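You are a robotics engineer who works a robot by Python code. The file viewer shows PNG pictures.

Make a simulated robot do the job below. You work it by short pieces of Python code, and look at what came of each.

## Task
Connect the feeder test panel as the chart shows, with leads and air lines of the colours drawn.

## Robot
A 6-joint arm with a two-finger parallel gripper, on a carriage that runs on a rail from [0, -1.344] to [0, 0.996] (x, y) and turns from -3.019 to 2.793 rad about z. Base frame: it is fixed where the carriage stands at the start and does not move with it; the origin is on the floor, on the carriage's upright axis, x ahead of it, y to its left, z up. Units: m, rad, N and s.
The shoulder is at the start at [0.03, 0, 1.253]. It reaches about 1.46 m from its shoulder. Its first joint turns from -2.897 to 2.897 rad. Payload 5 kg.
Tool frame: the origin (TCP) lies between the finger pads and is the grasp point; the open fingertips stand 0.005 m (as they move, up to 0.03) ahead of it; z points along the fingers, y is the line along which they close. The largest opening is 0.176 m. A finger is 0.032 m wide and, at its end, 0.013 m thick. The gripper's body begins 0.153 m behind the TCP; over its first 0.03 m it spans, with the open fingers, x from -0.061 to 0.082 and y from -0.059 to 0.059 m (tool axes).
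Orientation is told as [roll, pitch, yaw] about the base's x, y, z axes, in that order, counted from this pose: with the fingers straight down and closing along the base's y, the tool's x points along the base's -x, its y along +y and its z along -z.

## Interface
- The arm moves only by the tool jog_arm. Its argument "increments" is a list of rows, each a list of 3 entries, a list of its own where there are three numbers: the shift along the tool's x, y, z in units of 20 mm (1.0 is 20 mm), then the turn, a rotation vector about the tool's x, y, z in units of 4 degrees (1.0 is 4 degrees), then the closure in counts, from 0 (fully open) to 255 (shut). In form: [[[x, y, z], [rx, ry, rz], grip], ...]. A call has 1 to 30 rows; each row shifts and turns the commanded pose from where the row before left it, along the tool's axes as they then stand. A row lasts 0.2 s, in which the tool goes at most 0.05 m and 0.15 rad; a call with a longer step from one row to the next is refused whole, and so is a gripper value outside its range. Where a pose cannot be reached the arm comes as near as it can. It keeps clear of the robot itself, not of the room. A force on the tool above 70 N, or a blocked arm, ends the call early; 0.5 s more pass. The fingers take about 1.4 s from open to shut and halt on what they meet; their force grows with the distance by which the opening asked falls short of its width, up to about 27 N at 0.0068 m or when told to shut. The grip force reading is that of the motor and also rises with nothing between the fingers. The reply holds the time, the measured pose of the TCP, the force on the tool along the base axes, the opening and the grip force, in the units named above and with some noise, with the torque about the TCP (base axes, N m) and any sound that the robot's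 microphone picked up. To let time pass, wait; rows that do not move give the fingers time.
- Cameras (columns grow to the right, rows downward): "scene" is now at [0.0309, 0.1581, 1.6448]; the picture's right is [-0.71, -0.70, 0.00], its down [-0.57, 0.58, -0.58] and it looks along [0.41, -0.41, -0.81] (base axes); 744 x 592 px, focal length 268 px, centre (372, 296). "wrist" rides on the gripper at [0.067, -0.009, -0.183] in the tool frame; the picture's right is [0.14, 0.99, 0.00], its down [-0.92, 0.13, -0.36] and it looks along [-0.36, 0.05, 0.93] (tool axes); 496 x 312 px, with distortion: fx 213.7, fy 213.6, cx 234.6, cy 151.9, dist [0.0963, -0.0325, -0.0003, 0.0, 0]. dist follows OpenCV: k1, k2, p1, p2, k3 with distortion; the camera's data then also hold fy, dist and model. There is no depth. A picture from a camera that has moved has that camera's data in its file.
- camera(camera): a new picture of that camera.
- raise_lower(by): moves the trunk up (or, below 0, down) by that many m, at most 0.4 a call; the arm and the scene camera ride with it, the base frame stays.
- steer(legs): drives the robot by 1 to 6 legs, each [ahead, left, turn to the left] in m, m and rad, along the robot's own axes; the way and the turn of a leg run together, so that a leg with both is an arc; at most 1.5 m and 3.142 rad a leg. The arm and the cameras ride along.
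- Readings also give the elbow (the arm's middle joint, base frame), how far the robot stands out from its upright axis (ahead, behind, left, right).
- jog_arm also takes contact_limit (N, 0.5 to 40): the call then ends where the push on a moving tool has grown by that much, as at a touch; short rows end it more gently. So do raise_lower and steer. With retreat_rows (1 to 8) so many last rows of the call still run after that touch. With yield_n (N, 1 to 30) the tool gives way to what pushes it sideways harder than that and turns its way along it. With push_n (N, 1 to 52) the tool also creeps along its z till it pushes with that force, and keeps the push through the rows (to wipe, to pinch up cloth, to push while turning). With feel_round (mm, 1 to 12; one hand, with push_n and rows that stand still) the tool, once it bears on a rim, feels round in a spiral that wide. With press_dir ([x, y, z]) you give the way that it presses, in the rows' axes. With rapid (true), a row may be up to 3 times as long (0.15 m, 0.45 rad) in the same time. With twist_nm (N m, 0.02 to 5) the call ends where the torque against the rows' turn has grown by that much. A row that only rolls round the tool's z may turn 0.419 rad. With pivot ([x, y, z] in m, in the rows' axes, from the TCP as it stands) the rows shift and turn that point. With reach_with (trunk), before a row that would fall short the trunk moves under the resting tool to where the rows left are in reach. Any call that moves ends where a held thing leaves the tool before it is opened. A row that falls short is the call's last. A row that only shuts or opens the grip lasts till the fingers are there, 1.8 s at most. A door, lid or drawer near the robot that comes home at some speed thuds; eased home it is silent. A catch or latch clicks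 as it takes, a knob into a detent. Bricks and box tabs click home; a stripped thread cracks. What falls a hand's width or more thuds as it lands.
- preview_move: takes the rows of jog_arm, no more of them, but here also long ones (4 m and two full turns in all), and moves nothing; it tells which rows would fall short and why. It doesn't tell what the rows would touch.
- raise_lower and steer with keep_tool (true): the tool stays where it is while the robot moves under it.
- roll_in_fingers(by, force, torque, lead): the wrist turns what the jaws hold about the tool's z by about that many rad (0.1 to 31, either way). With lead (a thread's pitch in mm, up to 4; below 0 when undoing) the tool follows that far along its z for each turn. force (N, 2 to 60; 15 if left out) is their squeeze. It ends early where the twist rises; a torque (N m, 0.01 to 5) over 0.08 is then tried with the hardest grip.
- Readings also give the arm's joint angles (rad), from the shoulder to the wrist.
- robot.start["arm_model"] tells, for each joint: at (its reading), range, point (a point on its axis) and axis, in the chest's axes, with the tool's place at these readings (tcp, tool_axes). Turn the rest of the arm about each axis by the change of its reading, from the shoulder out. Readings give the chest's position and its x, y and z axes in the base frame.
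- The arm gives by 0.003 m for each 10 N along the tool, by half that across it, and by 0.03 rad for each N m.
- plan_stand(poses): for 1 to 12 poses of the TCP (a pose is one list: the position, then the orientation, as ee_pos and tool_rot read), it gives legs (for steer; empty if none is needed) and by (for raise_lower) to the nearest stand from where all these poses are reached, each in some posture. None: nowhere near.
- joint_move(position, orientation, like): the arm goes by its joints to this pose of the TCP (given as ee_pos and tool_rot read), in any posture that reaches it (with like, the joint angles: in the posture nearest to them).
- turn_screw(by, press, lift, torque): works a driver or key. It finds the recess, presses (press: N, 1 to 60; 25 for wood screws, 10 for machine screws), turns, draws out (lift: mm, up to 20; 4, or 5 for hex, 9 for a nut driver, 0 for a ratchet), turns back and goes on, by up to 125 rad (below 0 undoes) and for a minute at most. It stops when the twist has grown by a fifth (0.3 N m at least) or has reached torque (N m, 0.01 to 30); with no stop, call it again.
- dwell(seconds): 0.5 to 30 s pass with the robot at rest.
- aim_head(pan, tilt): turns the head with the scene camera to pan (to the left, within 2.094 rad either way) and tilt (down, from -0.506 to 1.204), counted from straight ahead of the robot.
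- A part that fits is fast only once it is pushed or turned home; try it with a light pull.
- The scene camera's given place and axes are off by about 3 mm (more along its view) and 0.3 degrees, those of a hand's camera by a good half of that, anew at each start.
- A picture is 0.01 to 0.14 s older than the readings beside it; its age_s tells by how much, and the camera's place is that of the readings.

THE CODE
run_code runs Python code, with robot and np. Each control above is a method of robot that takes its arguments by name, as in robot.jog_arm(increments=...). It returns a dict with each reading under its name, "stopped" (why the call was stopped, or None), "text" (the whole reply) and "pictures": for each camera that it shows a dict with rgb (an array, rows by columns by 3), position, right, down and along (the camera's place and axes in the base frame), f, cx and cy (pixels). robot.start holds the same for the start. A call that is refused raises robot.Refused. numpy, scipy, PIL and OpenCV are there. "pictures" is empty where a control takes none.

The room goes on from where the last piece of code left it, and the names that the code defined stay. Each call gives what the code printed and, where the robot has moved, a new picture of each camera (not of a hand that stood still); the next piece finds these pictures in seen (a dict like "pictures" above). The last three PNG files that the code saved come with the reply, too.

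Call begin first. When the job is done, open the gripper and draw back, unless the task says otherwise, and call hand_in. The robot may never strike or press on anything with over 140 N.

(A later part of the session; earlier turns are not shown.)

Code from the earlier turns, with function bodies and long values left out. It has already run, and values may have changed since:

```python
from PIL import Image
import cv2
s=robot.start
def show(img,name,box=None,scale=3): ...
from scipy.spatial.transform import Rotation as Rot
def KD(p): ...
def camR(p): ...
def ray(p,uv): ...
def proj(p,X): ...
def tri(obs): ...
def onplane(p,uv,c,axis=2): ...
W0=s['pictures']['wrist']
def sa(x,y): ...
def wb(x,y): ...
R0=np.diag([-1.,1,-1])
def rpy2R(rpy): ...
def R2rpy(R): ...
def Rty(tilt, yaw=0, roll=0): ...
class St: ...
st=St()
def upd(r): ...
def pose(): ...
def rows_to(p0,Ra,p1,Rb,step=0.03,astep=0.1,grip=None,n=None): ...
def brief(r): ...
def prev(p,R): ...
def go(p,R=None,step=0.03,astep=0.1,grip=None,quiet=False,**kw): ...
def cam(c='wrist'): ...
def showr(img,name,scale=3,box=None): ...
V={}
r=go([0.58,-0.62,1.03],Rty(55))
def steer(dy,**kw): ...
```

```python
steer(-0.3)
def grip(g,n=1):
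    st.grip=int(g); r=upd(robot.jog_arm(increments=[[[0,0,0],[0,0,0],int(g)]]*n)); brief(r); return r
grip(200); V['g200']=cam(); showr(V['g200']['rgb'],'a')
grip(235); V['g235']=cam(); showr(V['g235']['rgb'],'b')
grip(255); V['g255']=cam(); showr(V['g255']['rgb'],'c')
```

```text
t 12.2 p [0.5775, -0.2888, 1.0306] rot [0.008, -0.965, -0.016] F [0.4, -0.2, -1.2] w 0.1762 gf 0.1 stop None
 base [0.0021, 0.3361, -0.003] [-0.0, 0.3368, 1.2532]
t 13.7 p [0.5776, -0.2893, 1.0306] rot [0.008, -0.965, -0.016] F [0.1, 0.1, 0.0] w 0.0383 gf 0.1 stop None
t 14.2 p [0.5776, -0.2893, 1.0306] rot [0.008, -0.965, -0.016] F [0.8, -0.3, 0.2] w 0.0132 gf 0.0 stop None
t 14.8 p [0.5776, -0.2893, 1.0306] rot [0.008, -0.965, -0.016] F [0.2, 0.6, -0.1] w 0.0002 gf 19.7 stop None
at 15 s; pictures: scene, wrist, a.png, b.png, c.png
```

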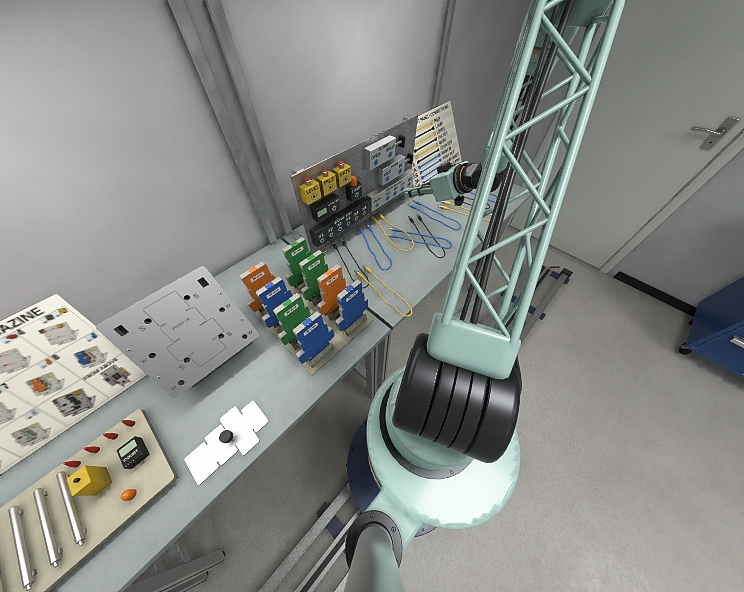

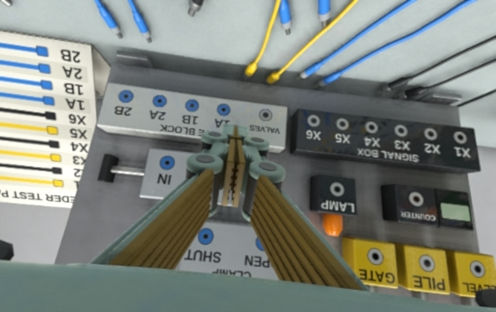

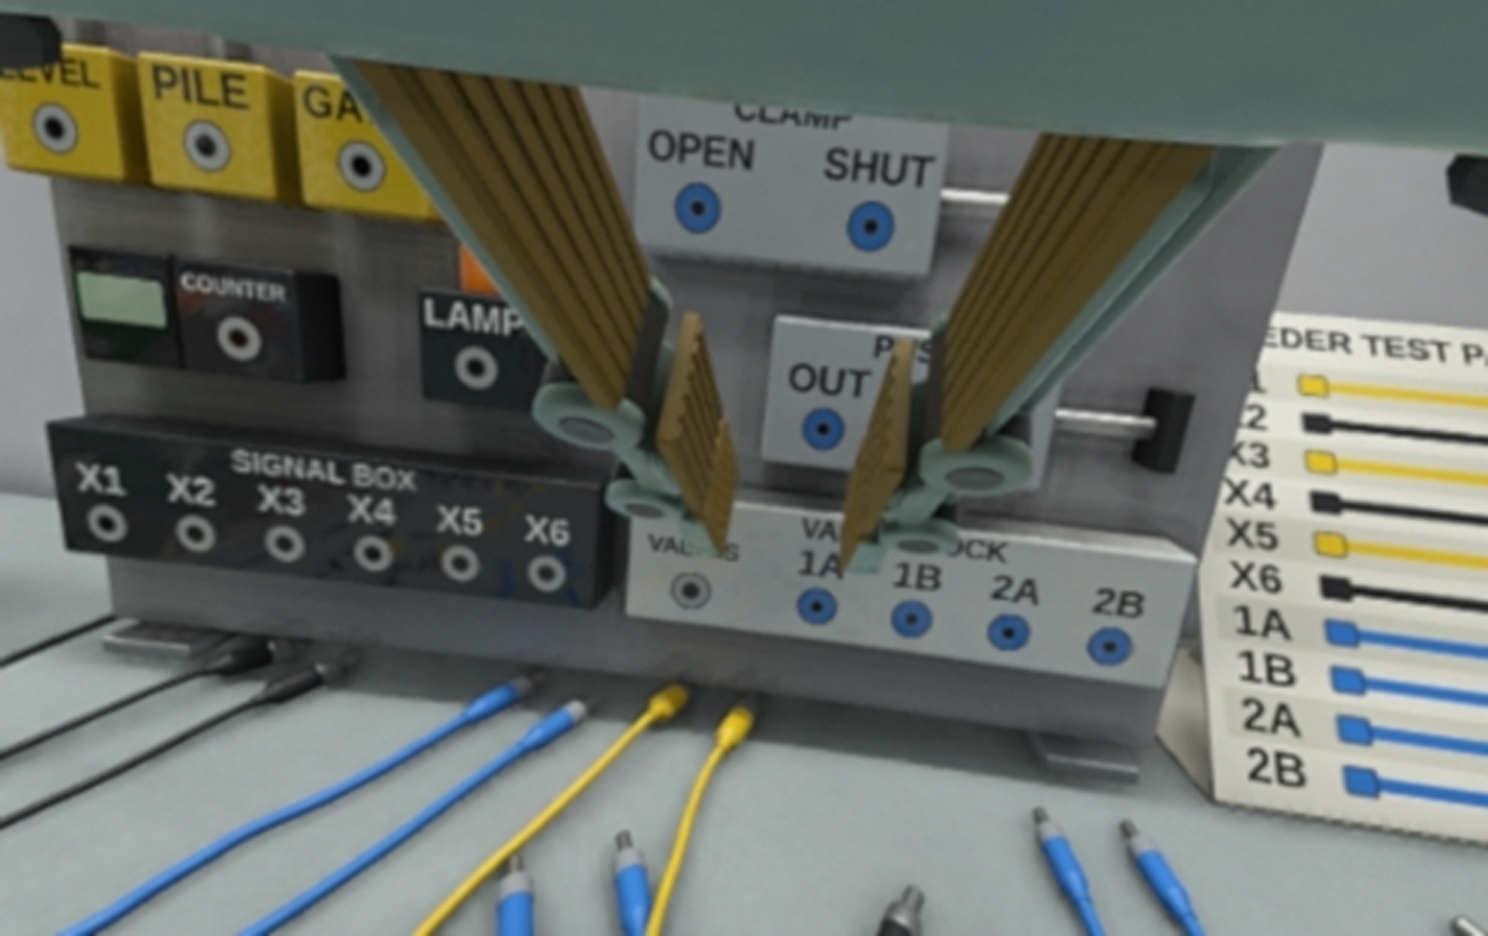

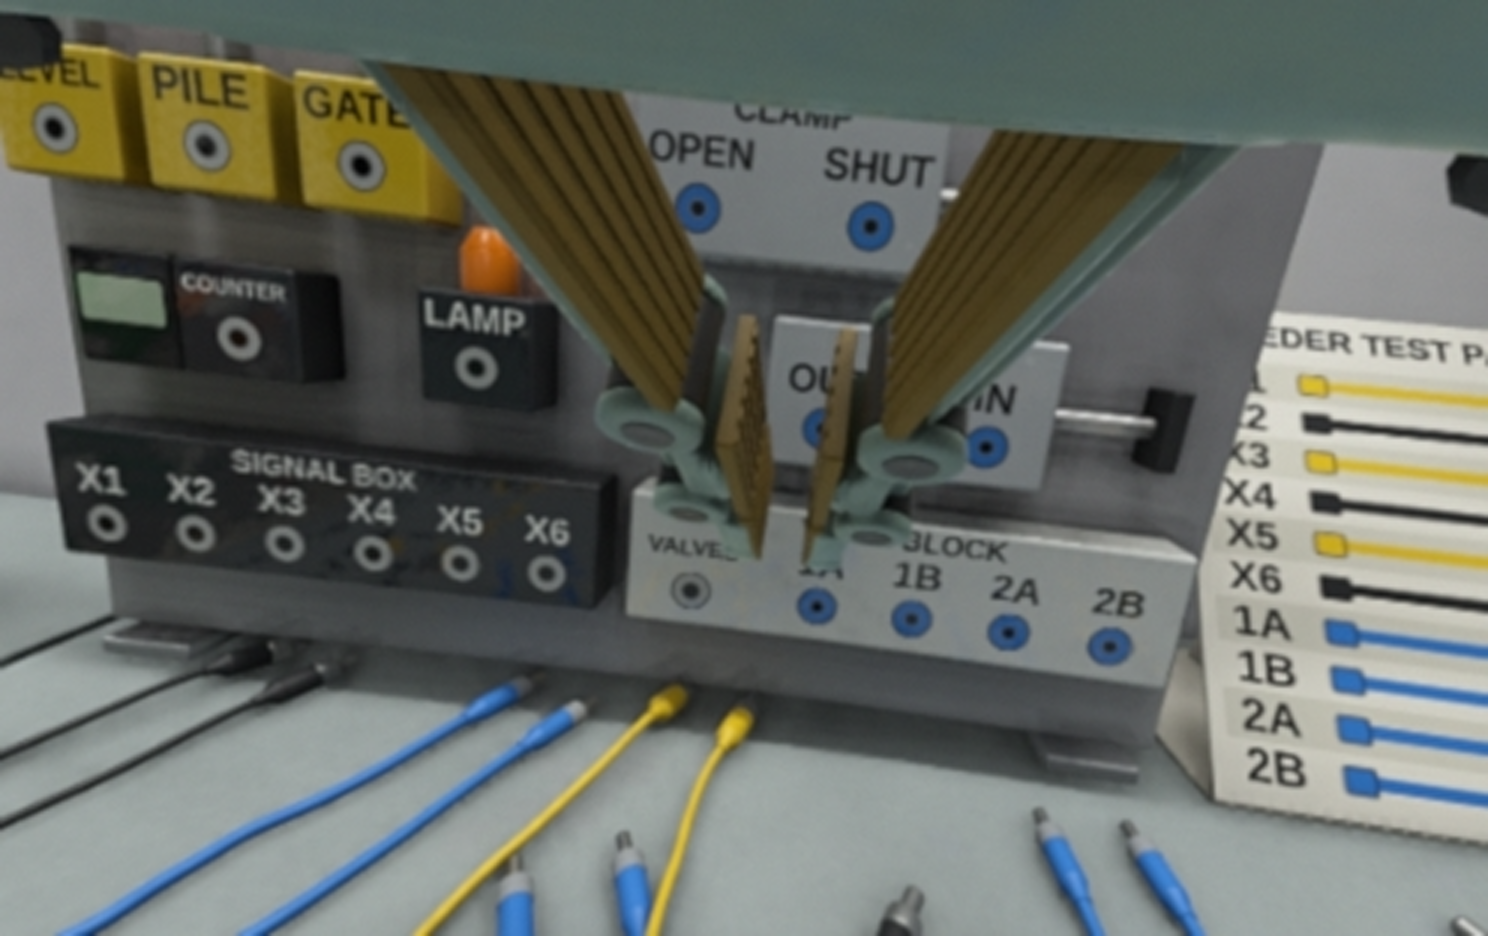

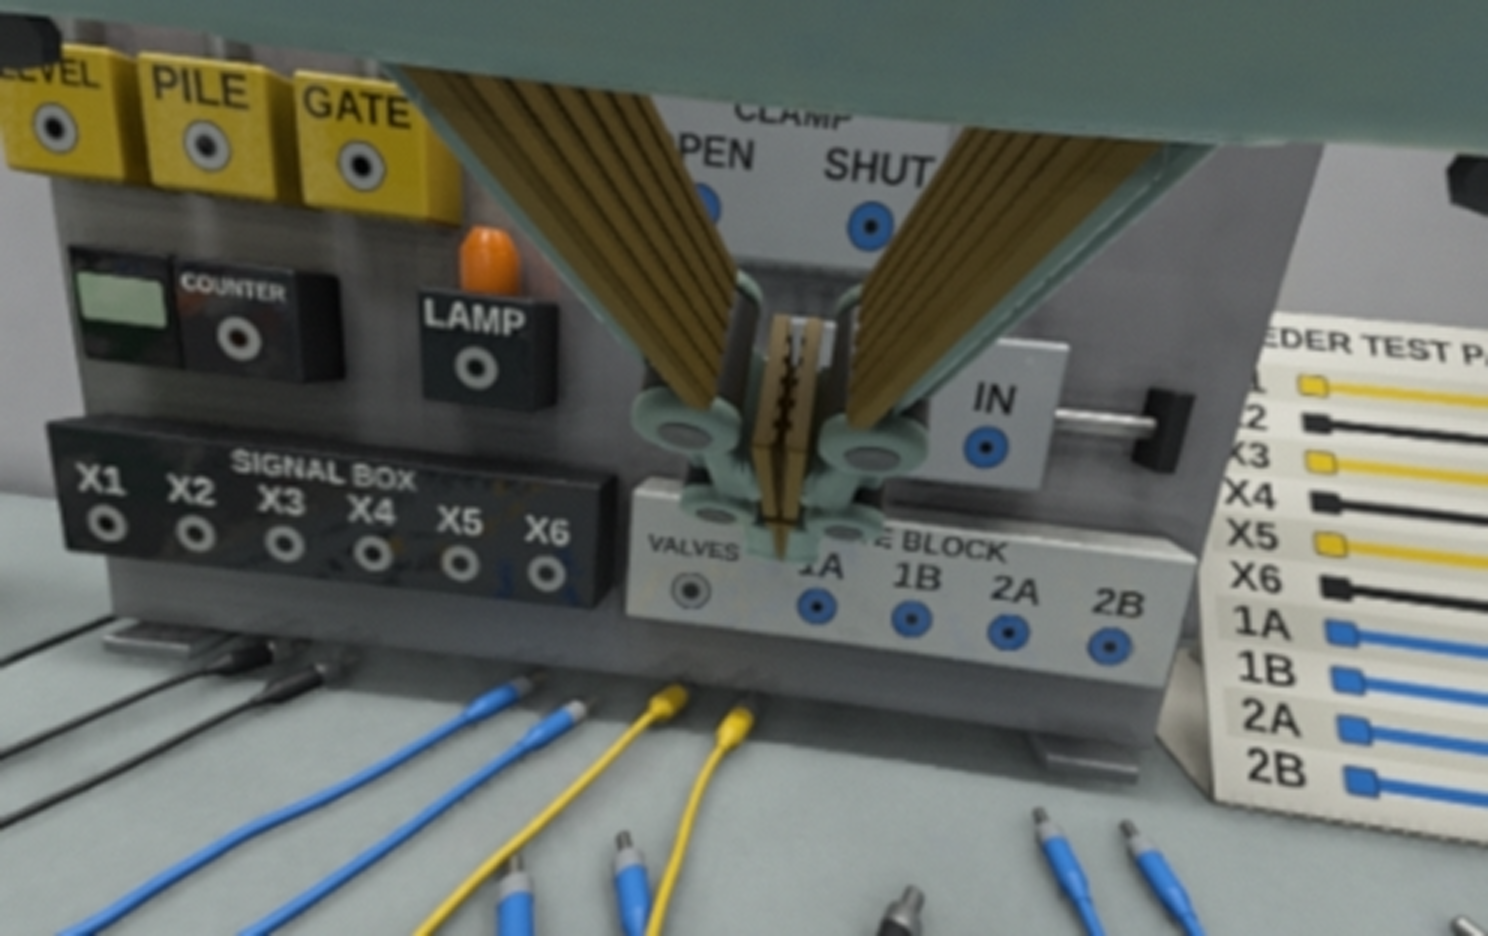

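```python
p,R=pose(); c=V['g255']
Tc_p=R.T@(c['position']-p); Tc_R=R.T@camR(c); print(Tc_p,'\n',Tc_R)
TC=dict(c); TC['position']=np.array([0.067,-0.009,-0.183]); 
TC['position']=Tc_p; TC['right'],TC['down'],TC['along']=Tc_R.T
def ur(x,y,sc=3): return (495-((x+.5)/sc-.5),311-((y+.5)/sc-.5))
# open finger corners
for n,uv,yy in [('Lopen tip +x',(492,505),.088),('Lopen tip -x',(520,412),.088),('Ropen tip +x',(1087,583),-.088),('Ropen tip -x',(1082,485),-.088),('L200 +x',(727,552),.019),('L200 -x',(738,468),.019),('R200 +x',(838,572),-.019),('L235 +x',(761,560),.0066),('L235 -x',(772,475),.0066),('R235',(803,566),-.0066),('shut',(781,562),0)]:
    print(n,onplane(TC,ur(*uv),yy,1),onplane(TC,ur(*uv),0.016 if '-x' not in n else -0.016,0))
obs={
'X1':{'p2':(308,547),'p3':(678,590),'g255':(106,523)},
'X2':{'p2':(396,556),'p3':(763,601),'g255':(196,534),'p1':(13,514)},
'X3':{'p2':(483,567),'p3':(849,612),'g255':(285,543),'p1':(100,523)},
'X4':{'p2':(569,577),'p3':(937,624),'g255':(373,553),'p1':(189,533)},
'X5':{'p2':(654,587),'p3':(1028,636),'g255':(460,563),'p1':(278,543)},
'X6':{'p2':(740,597),'p3':(1122,649),'g255':(546,573),'p1':(367,553)},
'VALVES':{'p2':(886,616),'p3':(1289,673),'g255':(691,591),'p1':(514,570),'chart':(69,532)},
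'1A':{'p2':(1018,634),'p3':(1440,695),'g255':(817,607),'p1':(641,585),'chart':(180,546)},
'1B':{'p2':(1120,649),'g255':(912,619),'p1':(733,597),'chart':(263,556)},
'2A':{'p2':(1226,664),'g255':(1008,633),'p1':(827,609),'chart':(344,567)},
'2B':{'p2':(1335,680),'g255':(1110,647),'p1':(922,622),'chart':(427,577)},
'OUT':{'p2':(1038,454),'g200':(823,429),'p1':(636,408),'chart':(132,391)},
'IN':{'g255':(986,447),'p1':(794,426)},
'OPEN':{'p2':(925,231),'g200':(698,208),'p1':(492,182)},
'SHUT':{'p2':(1108,246),'g255':(871,227),'p1':(666,204)},
'LAMP':{'p2':(685,393),'p3':(1091,439),'g255':(476,368),'p1':(41,314)},
'COUNTER':{'p3':(849,412),'g255':(239,338)},
'LEVEL':{'p3':(711,209),'g255':(55,128)},
'PILE':{'p2':(437,175),'p3':(863,226),'g255':(207,146)},
'GATE':{'p2':(589,194),'p3':(1020,239),'g255':(361,166)}}
SK={}
for k,o in obs.items():
    X,e=tri([(V[v],ur(*uv)) for v,uv in o.items()]); SK[k]=X; print(k,X,np.abs(e).max())
```

```text
[ 0.0656 -0.0095 -0.1814] 
 [[ 0.1385 -0.9237 -0.3573]
 [ 0.9904  0.1289  0.0508]
 [-0.0008 -0.3609  0.9326]]
Lopen tip +x [0.0139 0.088  0.0087] [0.016  0.084  0.0008]
Lopen tip -x [-0.0177  0.088   0.0073] [-0.016   0.086   0.0034]
Ropen tip +x [ 0.0157 -0.088  -0.001 ] [ 0.016  -0.0876 -0.002 ]
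Ropen tip -x [-0.014 -0.088 -0.   ] [-0.016  -0.0899  0.0044]
L200 +x [0.0092 0.019  0.0481] [0.016  0.0156 0.0206]
L200 -x [-0.0198  0.019   0.037 ] [-0.016   0.0177  0.0273]
R200 +x [ 0.0245 -0.019  -0.0086] [ 0.016  -0.021   0.0271]
L235 +x [0.0091 0.0066 0.054 ] [0.016  0.0046 0.0252]
L235 -x [-0.0208  0.0066  0.0421] [-0.016   0.0057  0.0298]
R235 [-0.5666 -0.0066  2.454 ] [ 0.016  -0.0093  0.0255]
shut [0.0027 0.     0.0794] [ 0.016  -0.002   0.0241]
X1 [0.7057 0.0653 0.9347] 0.8
X2 [0.7057 0.0197 0.9346] 1.1
X3 [ 0.7058 -0.0261  0.935 ] 1.0
X4 [ 0.7058 -0.0719  0.9352] 0.8
X5 [ 0.7056 -0.1178  0.9356] 0.8
X6 [ 0.7057 -0.1637  0.9359] 0.9
VALVES [ 0.7065 -0.2415  0.9353] 1.3
1A [ 0.707  -0.3092  0.9354] 1.1
1B [ 0.708  -0.359   0.9348] 0.6
2A [ 0.7077 -0.4088  0.9349] 0.8
2B [ 0.7085 -0.4591  0.9348] 0.7
OUT [ 0.7076 -0.3005  1.0296] 0.6
IN [ 0.7053 -0.3798  1.0311] 0.1
OPEN [ 0.706  -0.2303  1.1247] 0.7
SHUT [ 0.7065 -0.31    1.125 ] 0.5
LAMP [ 0.6507 -0.1247  1.0469] 39.5
COUNTER [ 0.7073 -0.0121  1.0399] 0.4
LEVEL [0.7076 0.0637 1.1245] 0.5
PILE [ 0.7068 -0.0062  1.1244] 0.8
GATE [ 0.7065 -0.0761  1.1248] 0.9
at 15 s; pictures: none, as the robot has not moved
```

```python
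obs['COUNTER']['p1']=obs['LAMP'].pop('p1')
grip(0)
TCP_C=np.array([0.067,-0.009,-0.183])
def campose(c):
    Rr=camR(c)@Tc_R.T
    return np.array(c['position'])-Rr@TCP_C,Rr
def jog(rows,**kw): return upd(robot.jog_arm(increments=rows,**kw))
for i,d in enumerate([[0,0,0],[0,0,-.5],[0,0,0],[0,0,.5],[0,.5,0],[0,-.5,0],[.5,0,0],[-.5,0,0],[0,0,0]]):
    r=jog([[d,[0,0,0],0]]); c=cam(); cp,cR=campose(c)
    print(d,r['ee_pos'],r['tool_rot'],cp,R2rpy(cR),r['joint angles'],list(r['pictures']))
```

```text
t 16.6 p [0.5776, -0.2892, 1.0307] rot [0.008, -0.965, -0.016] F [0.3, 0.0, 0.3] w 0.1761 gf 0.1 stop None
[0, 0, 0] [0.5776, -0.2892, 1.0306] [0.008, -0.965, -0.016] [ 0.5797 -0.2898  1.0308] [ 0.008  -0.9649 -0.0159] [1.152, 0.827, 0.0, 2.037, 1.791, 0.876, -2.806] []
[0, 0, -0.5] [0.5678, -0.2896, 1.0365] [0.008, -0.965, -0.016] [ 0.5691 -0.2902  1.037 ] [ 0.0068 -0.9663 -0.017 ] [1.162, 0.817, 0.0, 2.047, 1.78, 0.878, -2.803] []
[0, 0, 0] [0.5679, -0.2894, 1.0365] [0.008, -0.965, -0.016] [ 0.5693 -0.2901  1.0371] [ 0.0073 -0.9659 -0.0166] [1.162, 0.817, 0.0, 2.047, 1.778, 0.878, -2.803] []
[0, 0, 0.5] [0.5782, -0.289, 1.0305] [0.008, -0.965, -0.014] [ 0.5774 -0.289   1.0312] [ 0.0065 -0.966  -0.0142] [1.152, 0.827, 0.0, 2.037, 1.789, 0.874, -2.803] []
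[0, 0.5, 0] [0.5786, -0.2797, 1.0297] [0.006, -0.962, -0.018] [ 0.5774 -0.2801  1.03  ] [ 0.0056 -0.9661 -0.0165] [1.145, 0.822, 0.0, 2.059, 1.812, 0.878, -2.827] []
[0, -0.5, 0] [0.5776, -0.2894, 1.0298] [0.008, -0.962, -0.014] [ 0.5783 -0.2907  1.0316] [ 0.0084 -0.9672 -0.0161] [1.152, 0.827, 0.0, 2.039, 1.789, 0.876, -2.805] []
[0.5, 0, 0] [0.5724, -0.2891, 1.0222] [0.01, -0.964, -0.015] [ 0.5723 -0.2909  1.023 ] [ 0.0076 -0.9675 -0.0168] [1.161, 0.84, 0.0, 2.042, 1.796, 0.883, -2.826] []
[-0.5, 0, 0] [0.5778, -0.2899, 1.0296] [0.007, -0.961, -0.016] [ 0.5783 -0.2916  1.0314] [ 0.0072 -0.965  -0.0157] [1.15, 0.826, 0.0, 2.037, 1.791, 0.874, -2.805] []
[0, 0, 0] [0.5778, -0.2897, 1.0299] [0.007, -0.964, -0.014] [ 0.5783 -0.2915  1.0316] [ 0.0071 -0.9657 -0.0156] [1.152, 0.826, 0.0, 2.037, 1.791, 0.874, -2.805] []
at 22 s; pictures: scene, wrist
```

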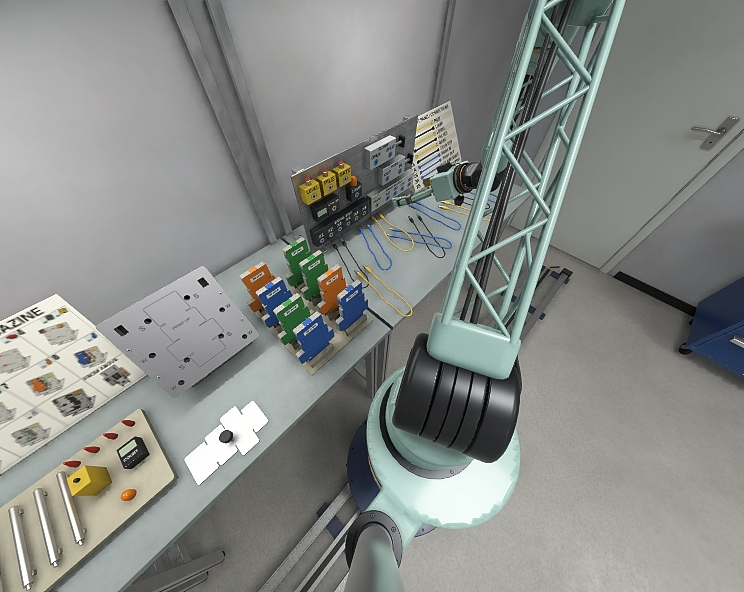

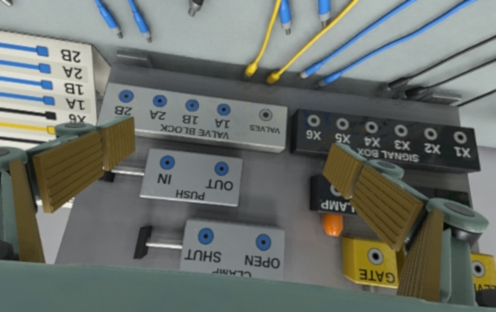

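```python
st.cp=np.array([0.578,-0.290,1.0307]); st.cR=rpy2R([0.0075,-0.9645,-0.0155])
def sync(gain=0.0,force=False):
    p,R=pose(); dp=p-st.cp; dr=Rot.from_matrix(R@st.cR.T).as_rotvec()
    if force or np.linalg.norm(dp)>0.006 or np.linalg.norm(dr)>0.03:
        if not force: print('  resync',dp,dr)
        gain=1
    st.cp=st.cp+gain*dp; st.cR=Rot.from_rotvec(gain*dr).as_matrix()@st.cR
def go(p,R=None,step=0.03,astep=0.1,grip=None,quiet=False,gain=0.2,**kw):
    R=st.cR if R is None else R; p=np.array(p,float)
    if grip is not None: st.grip=grip
    rows=rows_to(st.cp,st.cR,p,R,step,astep)
    for i in range(0,len(rows),30):
        r=upd(robot.jog_arm(increments=rows[i:i+30],**kw))
        if r['stopped']: break
    if r['stopped']: sync(force=True)
    else: st.cp,st.cR=p.copy(),R.copy(); sync(gain)
    if not quiet or r['stopped']: brief(r)
    return r
def rel(d,**kw): return go(st.cp+np.array(d,float),**kw)
def steer(dy,**kw):
    y0=st.r['chest position'][1]
    r=upd(robot.steer(legs=[[0,float(dy),0]],**kw)); brief(r); print(' base',r['chest position'])
    if not kw.get('keep_tool'): st.cp[1]+=r['chest position'][1]-y0
    sync(0.5); return r
def basey(): return st.r['chest position'][1]
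def cam(c='wrist'):
    r=robot.camera(camera=c); p=r['pictures'][c]
    p['ee']=pose(); p['cmd']=(st.cp.copy(),st.cR.copy()); p['w']=st.r['gripper_width']; return p
print(prev([0.55,-0.15,1.02],Rty(10)))
go([0.55,-0.15,1.02],Rty(10)); V['t1']=cam(); showr(V['t1']['rgb'],'a')
steer(-0.22); V['t2']=cam(); showr(V['t2']['rgb'],'b')
steer(-0.26); V['t3']=cam(); showr(V['t3']['rgb'],'c')
```

```text
every row is in reach
t 23.8 p [0.5505, -0.1501, 1.0187] rot [-0.003, -0.175, -0.004] F [-0.5, 0.5, -0.6] w 0.1761 gf 0.1 stop None
t 25.8 p [0.5486, -0.3674, 1.0186] rot [-0.001, -0.174, -0.006] F [-0.6, 0.0, 1.1] w 0.1761 gf 0.1 stop None
 base [0.0012, 0.1181, 1.2536]
t 27.9 p [0.5469, -0.6253, 1.0189] rot [0.001, -0.173, -0.007] F [-0.5, 0.2, 0.3] w 0.1761 gf 0.1 stop None
 base [0.0, -0.1405, 1.2527]
at 28 s; pictures: scene, wrist, a.png, b.png, c.png
```

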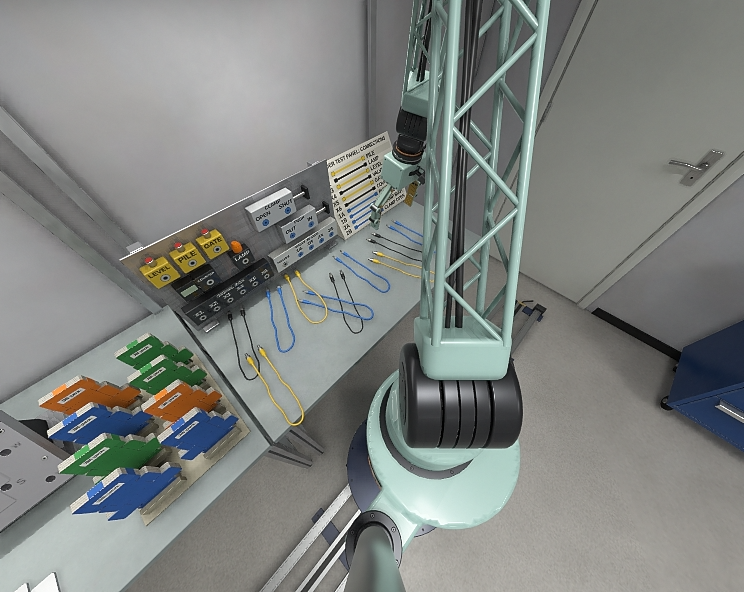

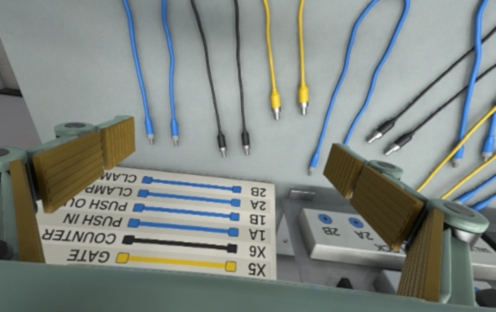

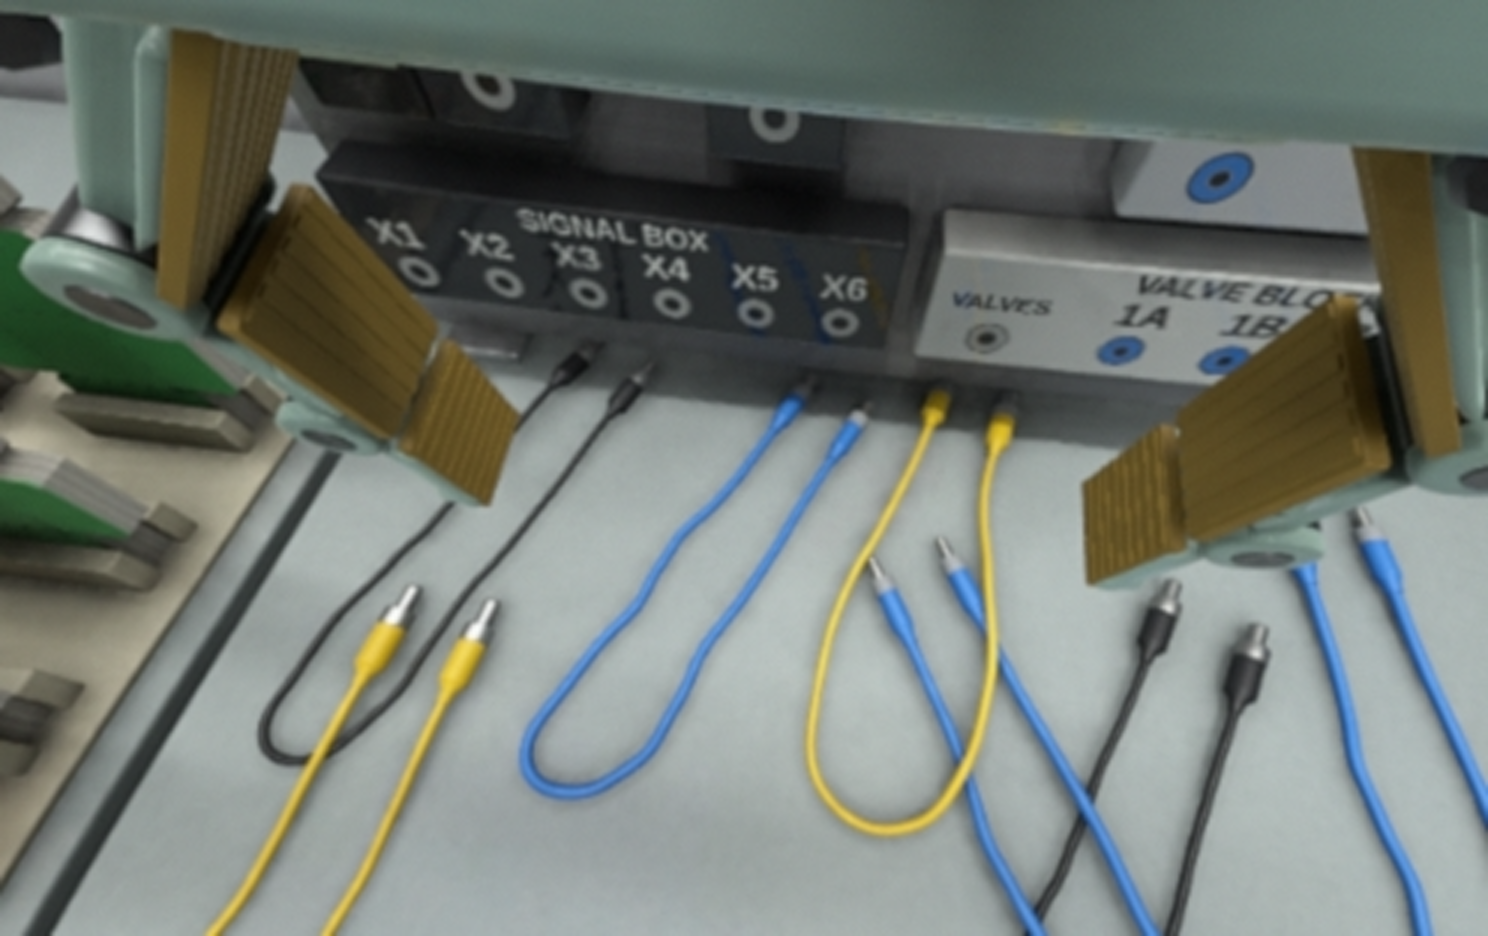

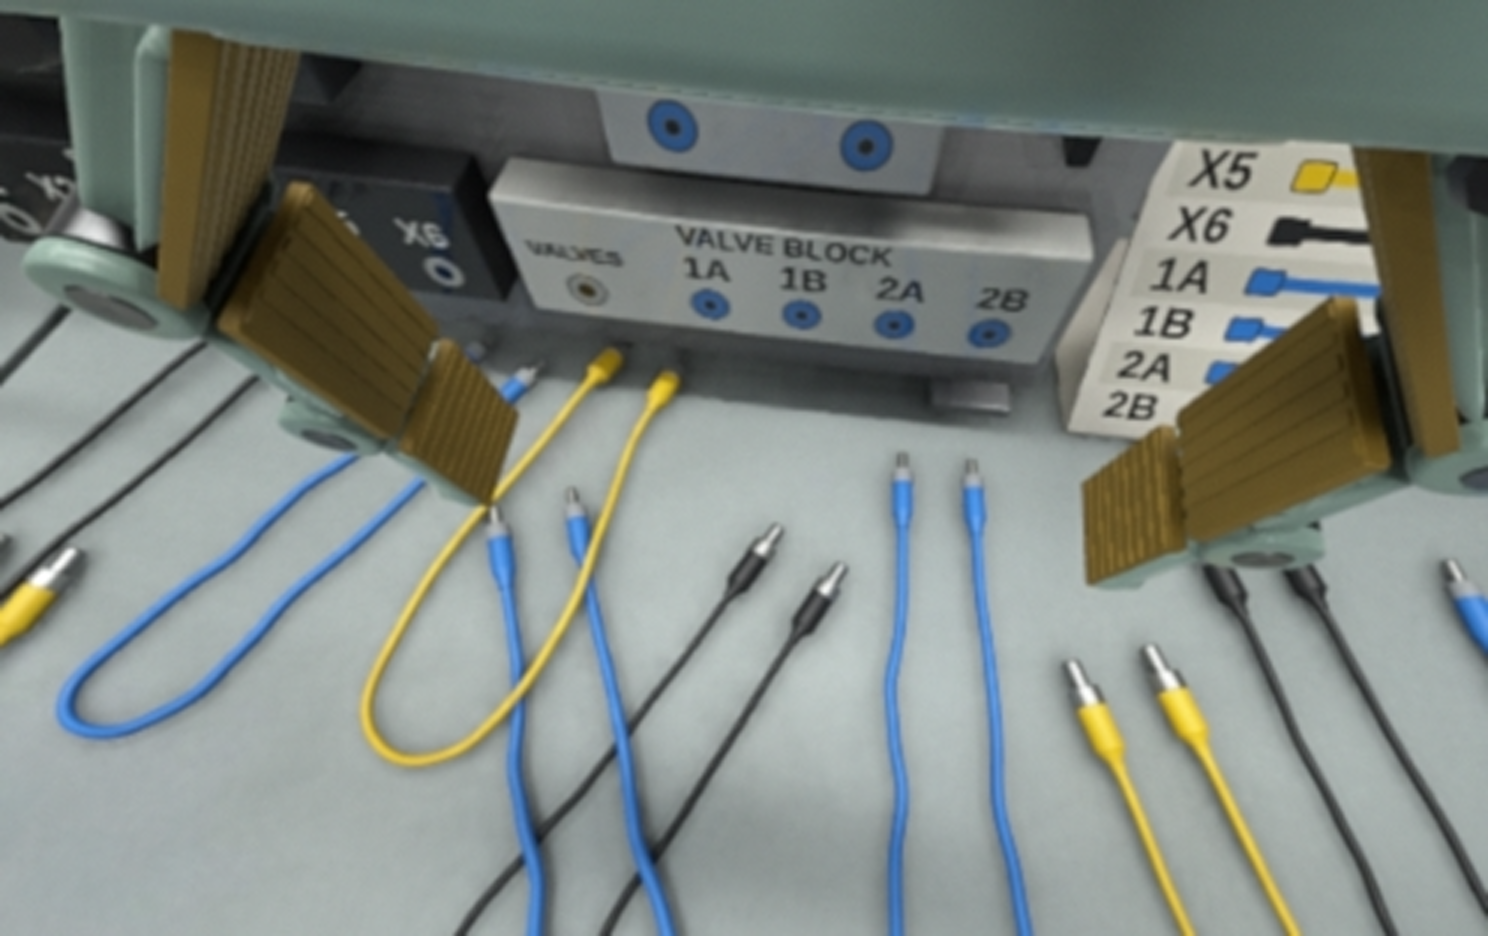

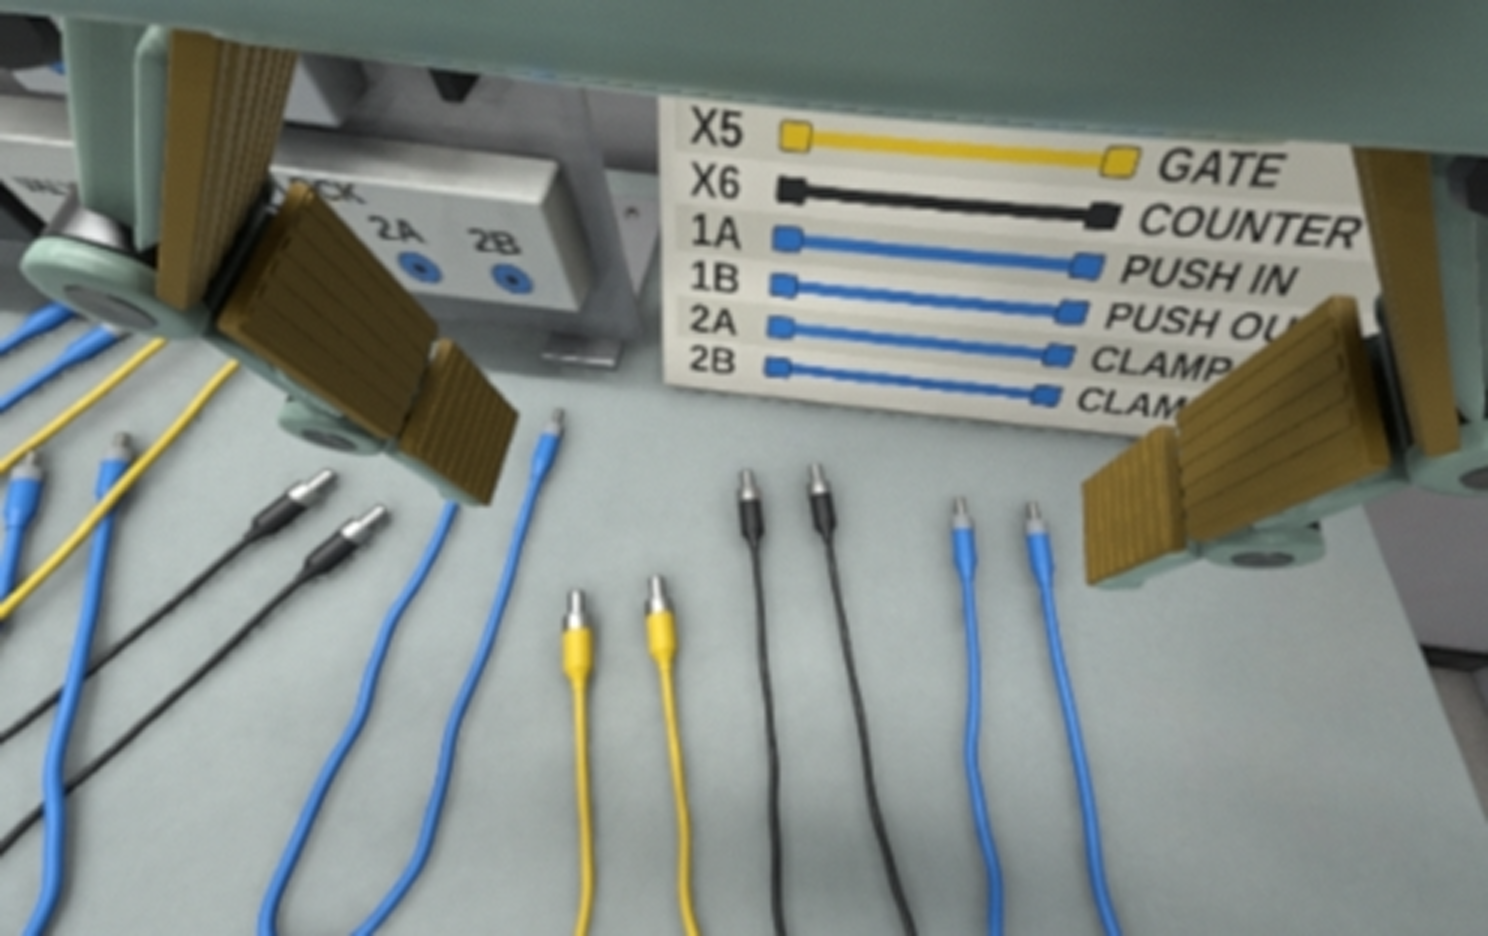

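```python
from scipy.optimize import least_squares, minimize
from scipy.ndimage import map_coordinates
for k,o in obs.items(): SK[k]=tri([(V[v],ur(*uv)) for v,uv in o.items()])[0]
def sample(p,X):
    uv=proj(p,X.reshape(-1,3)); img=p['rgb'].astype(np.float32)
    return np.stack([map_coordinates(img[...,i],[uv[:,1],uv[:,0]],order=1,mode='nearest') for i in range(3)],-1).reshape(X.shape[:-1]+(3,))
RR=np.arange(0.001,0.0135,0.001); AA=np.linspace(0,2*np.pi,24,endpoint=False)
RING=np.stack([np.zeros((len(RR),len(AA))),np.outer(RR,np.cos(AA)),np.outer(RR,np.sin(AA))],-1)
def sockfit(p,X,rng=0.004):
    def cost(d):
        v=sample(p,X+np.array([0,d[0],d[1]])*1e-3+RING)
        return v.var(1).sum()/ (v.reshape(-1,3).var(0).sum()*len(RR)+1e-6)
    g=np.arange(-rng*1e3,rng*1e3+.1,2.)
    b=min(((cost((a,c)),a,c) for a in g for c in g))
    o=minimize(cost,b[1:],method='Nelder-Mead',options=dict(xatol=.02,fatol=1e-5,initial_simplex=np.array(b[1:])+np.array([[0,0],[1,0],[0,1]])))
    Y=X+np.array([0,o.x[0],o.x[1]])*1e-3
    return proj(p,Y)[0],o.fun,o.x
V['start']=W0
OB=[]
for v in ['start','chart','p1','p2','p3','g200','g255','t1','t2','t3']:
    p=V[v]; out=[]
    for k,X in SK.items():
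        uv=proj(p,X)[0]
        if not(8<uv[0]<488 and 8<uv[1]<265) or (X-p['position'])@p['along']<0.05: continue
        u,f,d=sockfit(p,X,0.006)
        if f<0.2: OB.append((v,k,u)); out.append(f'{k}:{f:.2f}({d[0]:.1f},{d[1]:.1f})')
    print(v,' '.join(out))
```

```text
start VALVES:0.03(2.9,-4.0) 1A:0.01(2.5,-3.8) 1B:0.01(2.4,-3.8) 2A:0.02(1.7,-3.2) 2B:0.02(2.4,-3.5)
chart VALVES:0.01(-0.5,-2.1) 1A:0.01(-0.4,-1.9) 1B:0.01(0.3,-1.5) 2A:0.01(-0.3,-1.2) 2B:0.01(0.4,-1.2) OUT:0.01(0.5,-1.2)
p1 X3:0.02(1.2,-0.4) X4:0.01(1.1,-0.3) X5:0.01(0.7,-0.5) X6:0.01(0.7,-0.5) VALVES:0.01(1.2,0.1) 1A:0.01(1.1,0.3) 1B:0.01(1.0,0.8) 2A:0.02(0.6,1.1) 2B:0.01(0.9,1.0) OUT:0.00(0.9,0.8) IN:0.01(0.0,0.1) OPEN:0.01(0.6,0.5) SHUT:0.00(0.5,0.6) COUNTER:0.07(1.7,-0.6)
p2 X1:0.01(1.7,-0.9) X2:0.01(1.3,-0.4) X3:0.02(1.3,-0.6) X4:0.01(1.1,-0.6) X5:0.01(0.9,-0.8) X6:0.00(1.0,-0.9) VALVES:0.01(1.0,-0.5) 1A:0.01(0.8,-0.7) 1B:0.01(0.0,0.0) 2A:0.01(0.1,0.1) 2B:0.01(-0.2,0.2) OUT:0.00(0.2,0.2) OPEN:0.00(0.7,-0.2) SHUT:0.00(0.4,-0.1) LAMP:0.01(1.1,-0.6) PILE:0.00(1.6,-0.3) GATE:0.00(1.1,-0.5)
p3 X1:0.01(-0.3,1.2) X2:0.01(-0.4,1.5) X3:0.01(-0.3,1.4) X4:0.01(-0.3,1.5) X5:0.01(-0.0,1.3) X6:0.01(0.3,1.3) VALVES:0.01(-0.1,1.8) 1A:0.01(-0.4,2.0) LAMP:0.00(0.0,1.2) COUNTER:0.00(0.3,0.8) LEVEL:0.00(-0.2,0.6) PILE:0.00(-0.2,1.0) GATE:0.00(-0.1,0.9)
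g200 X1:0.01(-1.2,0.2) X2:0.01(-1.3,0.5) X3:0.01(-1.3,0.3) X4:0.01(-1.2,0.2) X5:0.01(-1.2,0.1) X6:0.01(-0.8,-0.1) VALVES:0.01(-0.2,0.4) 1A:0.01(0.1,0.5) 1B:0.01(0.0,0.8) 2A:0.01(0.1,0.9) 2B:0.01(0.4,1.0) OUT:0.00(-0.3,0.6) OPEN:0.00(-0.8,-0.3) SHUT:0.00(-0.4,-0.3) LAMP:0.00(-0.7,-0.2) COUNTER:0.01(-1.0,-0.4) PILE:0.01(-0.7,-0.5) GATE:0.01(-0.9,-0.7)
g255 X1:0.01(-1.1,0.2) X2:0.01(-1.2,0.5) X3:0.01(-1.2,0.2) X4:0.01(-1.1,0.2) X5:0.01(-1.1,0.1) X6:0.01(-0.7,-0.1) VALVES:0.01(-0.1,0.5) 1A:0.01(0.2,0.5) 1B:0.01(0.1,0.8) 2A:0.01(0.2,1.0) 2B:0.01(0.5,1.0) IN:0.00(0.2,-0.2) SHUT:0.08(-0.2,-0.2) LAMP:0.00(-0.6,-0.2) COUNTER:0.01(-1.0,-0.4) PILE:0.01(-0.6,-0.5) GATE:0.01(-0.8,-0.7)
t1 X1:0.04(0.7,0.8) X2:0.02(0.4,1.2) X3:0.02(0.1,0.9) X4:0.02(0.1,1.0) X5:0.03(-0.1,1.1) X6:0.02(-0.0,1.0) VALVES:0.02(0.2,1.1) 1A:0.02(0.0,1.2) OUT:0.01(-0.6,1.4)
t2 X6:0.03(0.1,0.6) VALVES:0.01(0.4,1.0) 1A:0.01(0.4,0.9) 1B:0.01(0.1,1.0) 2A:0.03(-0.2,1.3) 2B:0.03(0.3,1.2) IN:0.01(-0.6,1.5)
t3 2A:0.03(1.2,-1.7) 2B:0.02(1.6,-1.9)
at 28 s; pictures: none, as the robot has not moved
```

```python
def mkcam(p,pos,Rm):
    q=dict(p); q['position']=pos; q['right'],q['down'],q['along']=Rm.T; return q
def corrcam(p,m,e=np.zeros(6)):
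    # m: mount error in tool frame (mm, mrad); e: view error in base frame
    tp,tR=campose(p)
    if 'ee' in p: tp=(tp+p['ee'][0])/2
    tR=Rot.from_rotvec(e[3:]*1e-3).as_matrix()@tR; tp=tp+e[:3]*1e-3
    return mkcam(p,tp+tR@(TCP_C+m[:3]*1e-3),tR@Rot.from_rotvec(m[3:]*1e-3).as_matrix()@Tc_R)
def bundle(OB):
    vs=sorted({o[0] for o in OB}); ks=list(SK)
    def unpack(x): return x[:6],x[6:6+3*len(ks)].reshape(-1,3),x[6+3*len(ks):].reshape(-1,6)
    grp={v:([ks.index(o[1]) for o in OB if o[0]==v],np.array([o[2] for o in OB if o[0]==v])) for v in vs}
    def res(x):
        m,P,E=unpack(x); out=[m[:3]/1.5,m[3:]/3.5,(E[:,:3]/0.7).ravel(),(E[:,3:]/1.5).ravel()]
        for i,v in enumerate(vs):
            out.append(((proj(corrcam(V[v],m,E[i]),P[grp[v][0]]*1e-3)-grp[v][1])/0.1).ravel())
        return np.concatenate(out)
    x0=np.concatenate([np.zeros(6),np.array([SK[k] for k in ks]).ravel()*1e3,np.zeros(6*len(vs))])
    o=least_squares(res,x0,loss='soft_l1'); m,P,E=unpack(o.x)
    cov=np.linalg.inv(o.jac.T@o.jac)
    print('mount',m,'+-',np.sqrt(np.diag(cov))[:6]); print('rms px',0.1*np.sqrt(np.mean(o.fun[6+6*len(vs):]**2)))
    for i,v in enumerate(vs): print(v,np.round(E[i],1))
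    for i,k in enumerate(ks): print(k,np.round(P[i],1))
    return m,{k:P[i]*1e-3 for i,k in enumerate(ks)}
MNT,SK2=bundle(OB)
def ortho(p,z,x0,x1,y0,y1,res=0.001):
    xs=np.arange(x1,x0,-res); ys=np.arange(y1,y0,-res)
    X=np.stack([*np.meshgrid(xs,ys,indexing='ij'),np.full((len(xs),len(ys)),z)],-1)
    uv=proj(p,X.reshape(-1,3)).astype(np.float32).reshape(len(xs),len(ys),2)
    Xc=(X-p['position'])@camR(p); bad=(Xc[...,2]<0.02)|(np.hypot(Xc[...,0],Xc[...,1])>1.9*Xc[...,2])
    im=cv2.remap(p['rgb'],uv[...,0],uv[...,1],cv2.INTER_CUBIC); im[bad]=0
    return im
def gridim(im,x0,x1,y0,y1,res,step=0.05):
    im=np.ascontiguousarray(im); ov=im.copy()
    for x in np.arange(np.ceil(x0/step-1e-6)*step,x1,step):
        r=int(round((x1-x)/res)); cv2.line(ov,(0,r),(im.shape[1],r),(255,0,0),1); cv2.putText(im,f'{x:.2f}',(2,r-2),0,0.45,(255,0,0),1); cv2.putText(ov,f'{x:.2f}',(2,r-2),0,0.45,(255,0,0),1)
    for y in np.arange(np.ceil(y0/step-1e-6)*step,y1,step):
        c=int(round((y1-y)/res)); cv2.line(ov,(c,0),(c,im.shape[0]),(255,0,0),1); cv2.putText(im,f'{y:.2f}',(c+2,12),0,0.45,(255,0,0),1); cv2.putText(ov,f'{y:.2f}',(c+2,12),0,0.45,(255,0,0),1)
    return cv2.addWeighted(im,.75,ov,.25,0)
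def top(p,name,x0=.25,x1=.8,y0=-.9,y1=.2,res=0.0008,z=0.857,step=0.05):
    if 'dist' in p and 'fixed' not in p: p=corrcam(p,MNT)
    Image.fromarray(gridim(ortho(p,z,x0,x1,y0,y1,res),x0,x1,y0,y1,res,step)).save(name+'.png')
top(seen['scene'],'a'); top(V['t1'],'b',.4,.78,-.5,.15,0.0005); top(V['t3'],'c',.4,.78,-.9,-.3,0.0005)
C=lambda v:corrcam(V[v],MNT)
print(tri([(C('t1'),ur(1172,583)),(C('t2'),ur(777,527)),(C('t3'),ur(331,474))]))
print(tri([(C('t1'),ur(1259,627)),(C('t2'),ur(842,566)),(C('t3'),ur(382,510))]))
print(tri([(C('t2'),ur(1073,663)),(C('t3'),ur(576,593))]))
print(tri([(C('t2'),ur(971,461)),(C('t3'),ur(559,411)),(C('p1'),ur(930,793))]))
```

```text
mount [ 0.0638 -0.0146 -0.6368 -1.1146 -1.5029  3.4997] +- [0.7728 1.4998 0.8047 1.111  2.4322 1.2028]
rms px 0.03196794174176534
chart [ 0.2  0.6 -0.1  1.1  0.6  0. ]
g200 [-1.   0.1  0.2 -1.   0.  -0.2]
g255 [-1.  -0.   0.1 -0.8 -0.3  0. ]
p1 [ 0.5 -0.8 -0.7  0.2 -0.1 -1. ]
p2 [ 0.9 -0.7  0.5 -1.1 -0.1 -0.1]
p3 [-0.1  0.7 -0.3  0.9  0.4  1.1]
start [ 0.   0.1  0.1  0.8 -0.3 -0.3]
t1 [-0.3 -0.   0.2  0.1 -0.6  0.2]
t2 [ 0.1  0.  -0.3 -0.   0.4 -0.3]
t3 [ 0.4 -0.1  0.1 -0.1 -0.2 -0.4]
X1 [706.6  66.4 936. ]
X2 [706.7  20.4 936. ]
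X3 [706.8 -25.5 936. ]
X4 [706.7 -71.5 936.1]
X5 [ 706.9 -117.4  936.1]
X6 [ 706.9 -163.3  936.1]
VALVES [ 706.9 -241.1  936.1]
1A [ 707.1 -309.   936.2]
1B [ 707.1 -358.9  936.3]
2A [ 707.2 -408.8  936.2]
2B [ 707.2 -458.7  936.3]
OUT [ 706.8 -300.8 1031.1]
IN [ 706.9 -380.7 1031.2]
OPEN [ 706.8 -230.9 1125.9]
SHUT [ 706.9 -310.8 1126. ]
LAMP [ 706.8 -126.3 1040.9]
COUNTER [ 706.8  -11.3 1040.9]
LEVEL [ 677.5   58.2 1121.6]
PILE [ 706.6   -6.2 1125.8]
GATE [ 706.8  -76.2 1125.9]
(array([ 0.6166, -0.3591,  0.858 ]), [array([ 0.1, -0.2]), array([-0. , -0.5]), array([-0. ,  0.6])])
(array([ 0.5976, -0.3976,  0.8589]), [array([-0.2, -0.4]), array([ 0.2, -0.4]), array([-0.2,  0.6])])
(array([ 0.5617, -0.5172,  0.8603]), [array([-0. , -0.2]), array([-0. ,  0.1])])
(array([ 0.679 , -0.4702,  0.8583]), [array([ 0.2, -0.1]), array([0.2, 0.4]), array([-0.5, -0.6])])
at 28 s; pictures: a.png, b.png, c.png
```

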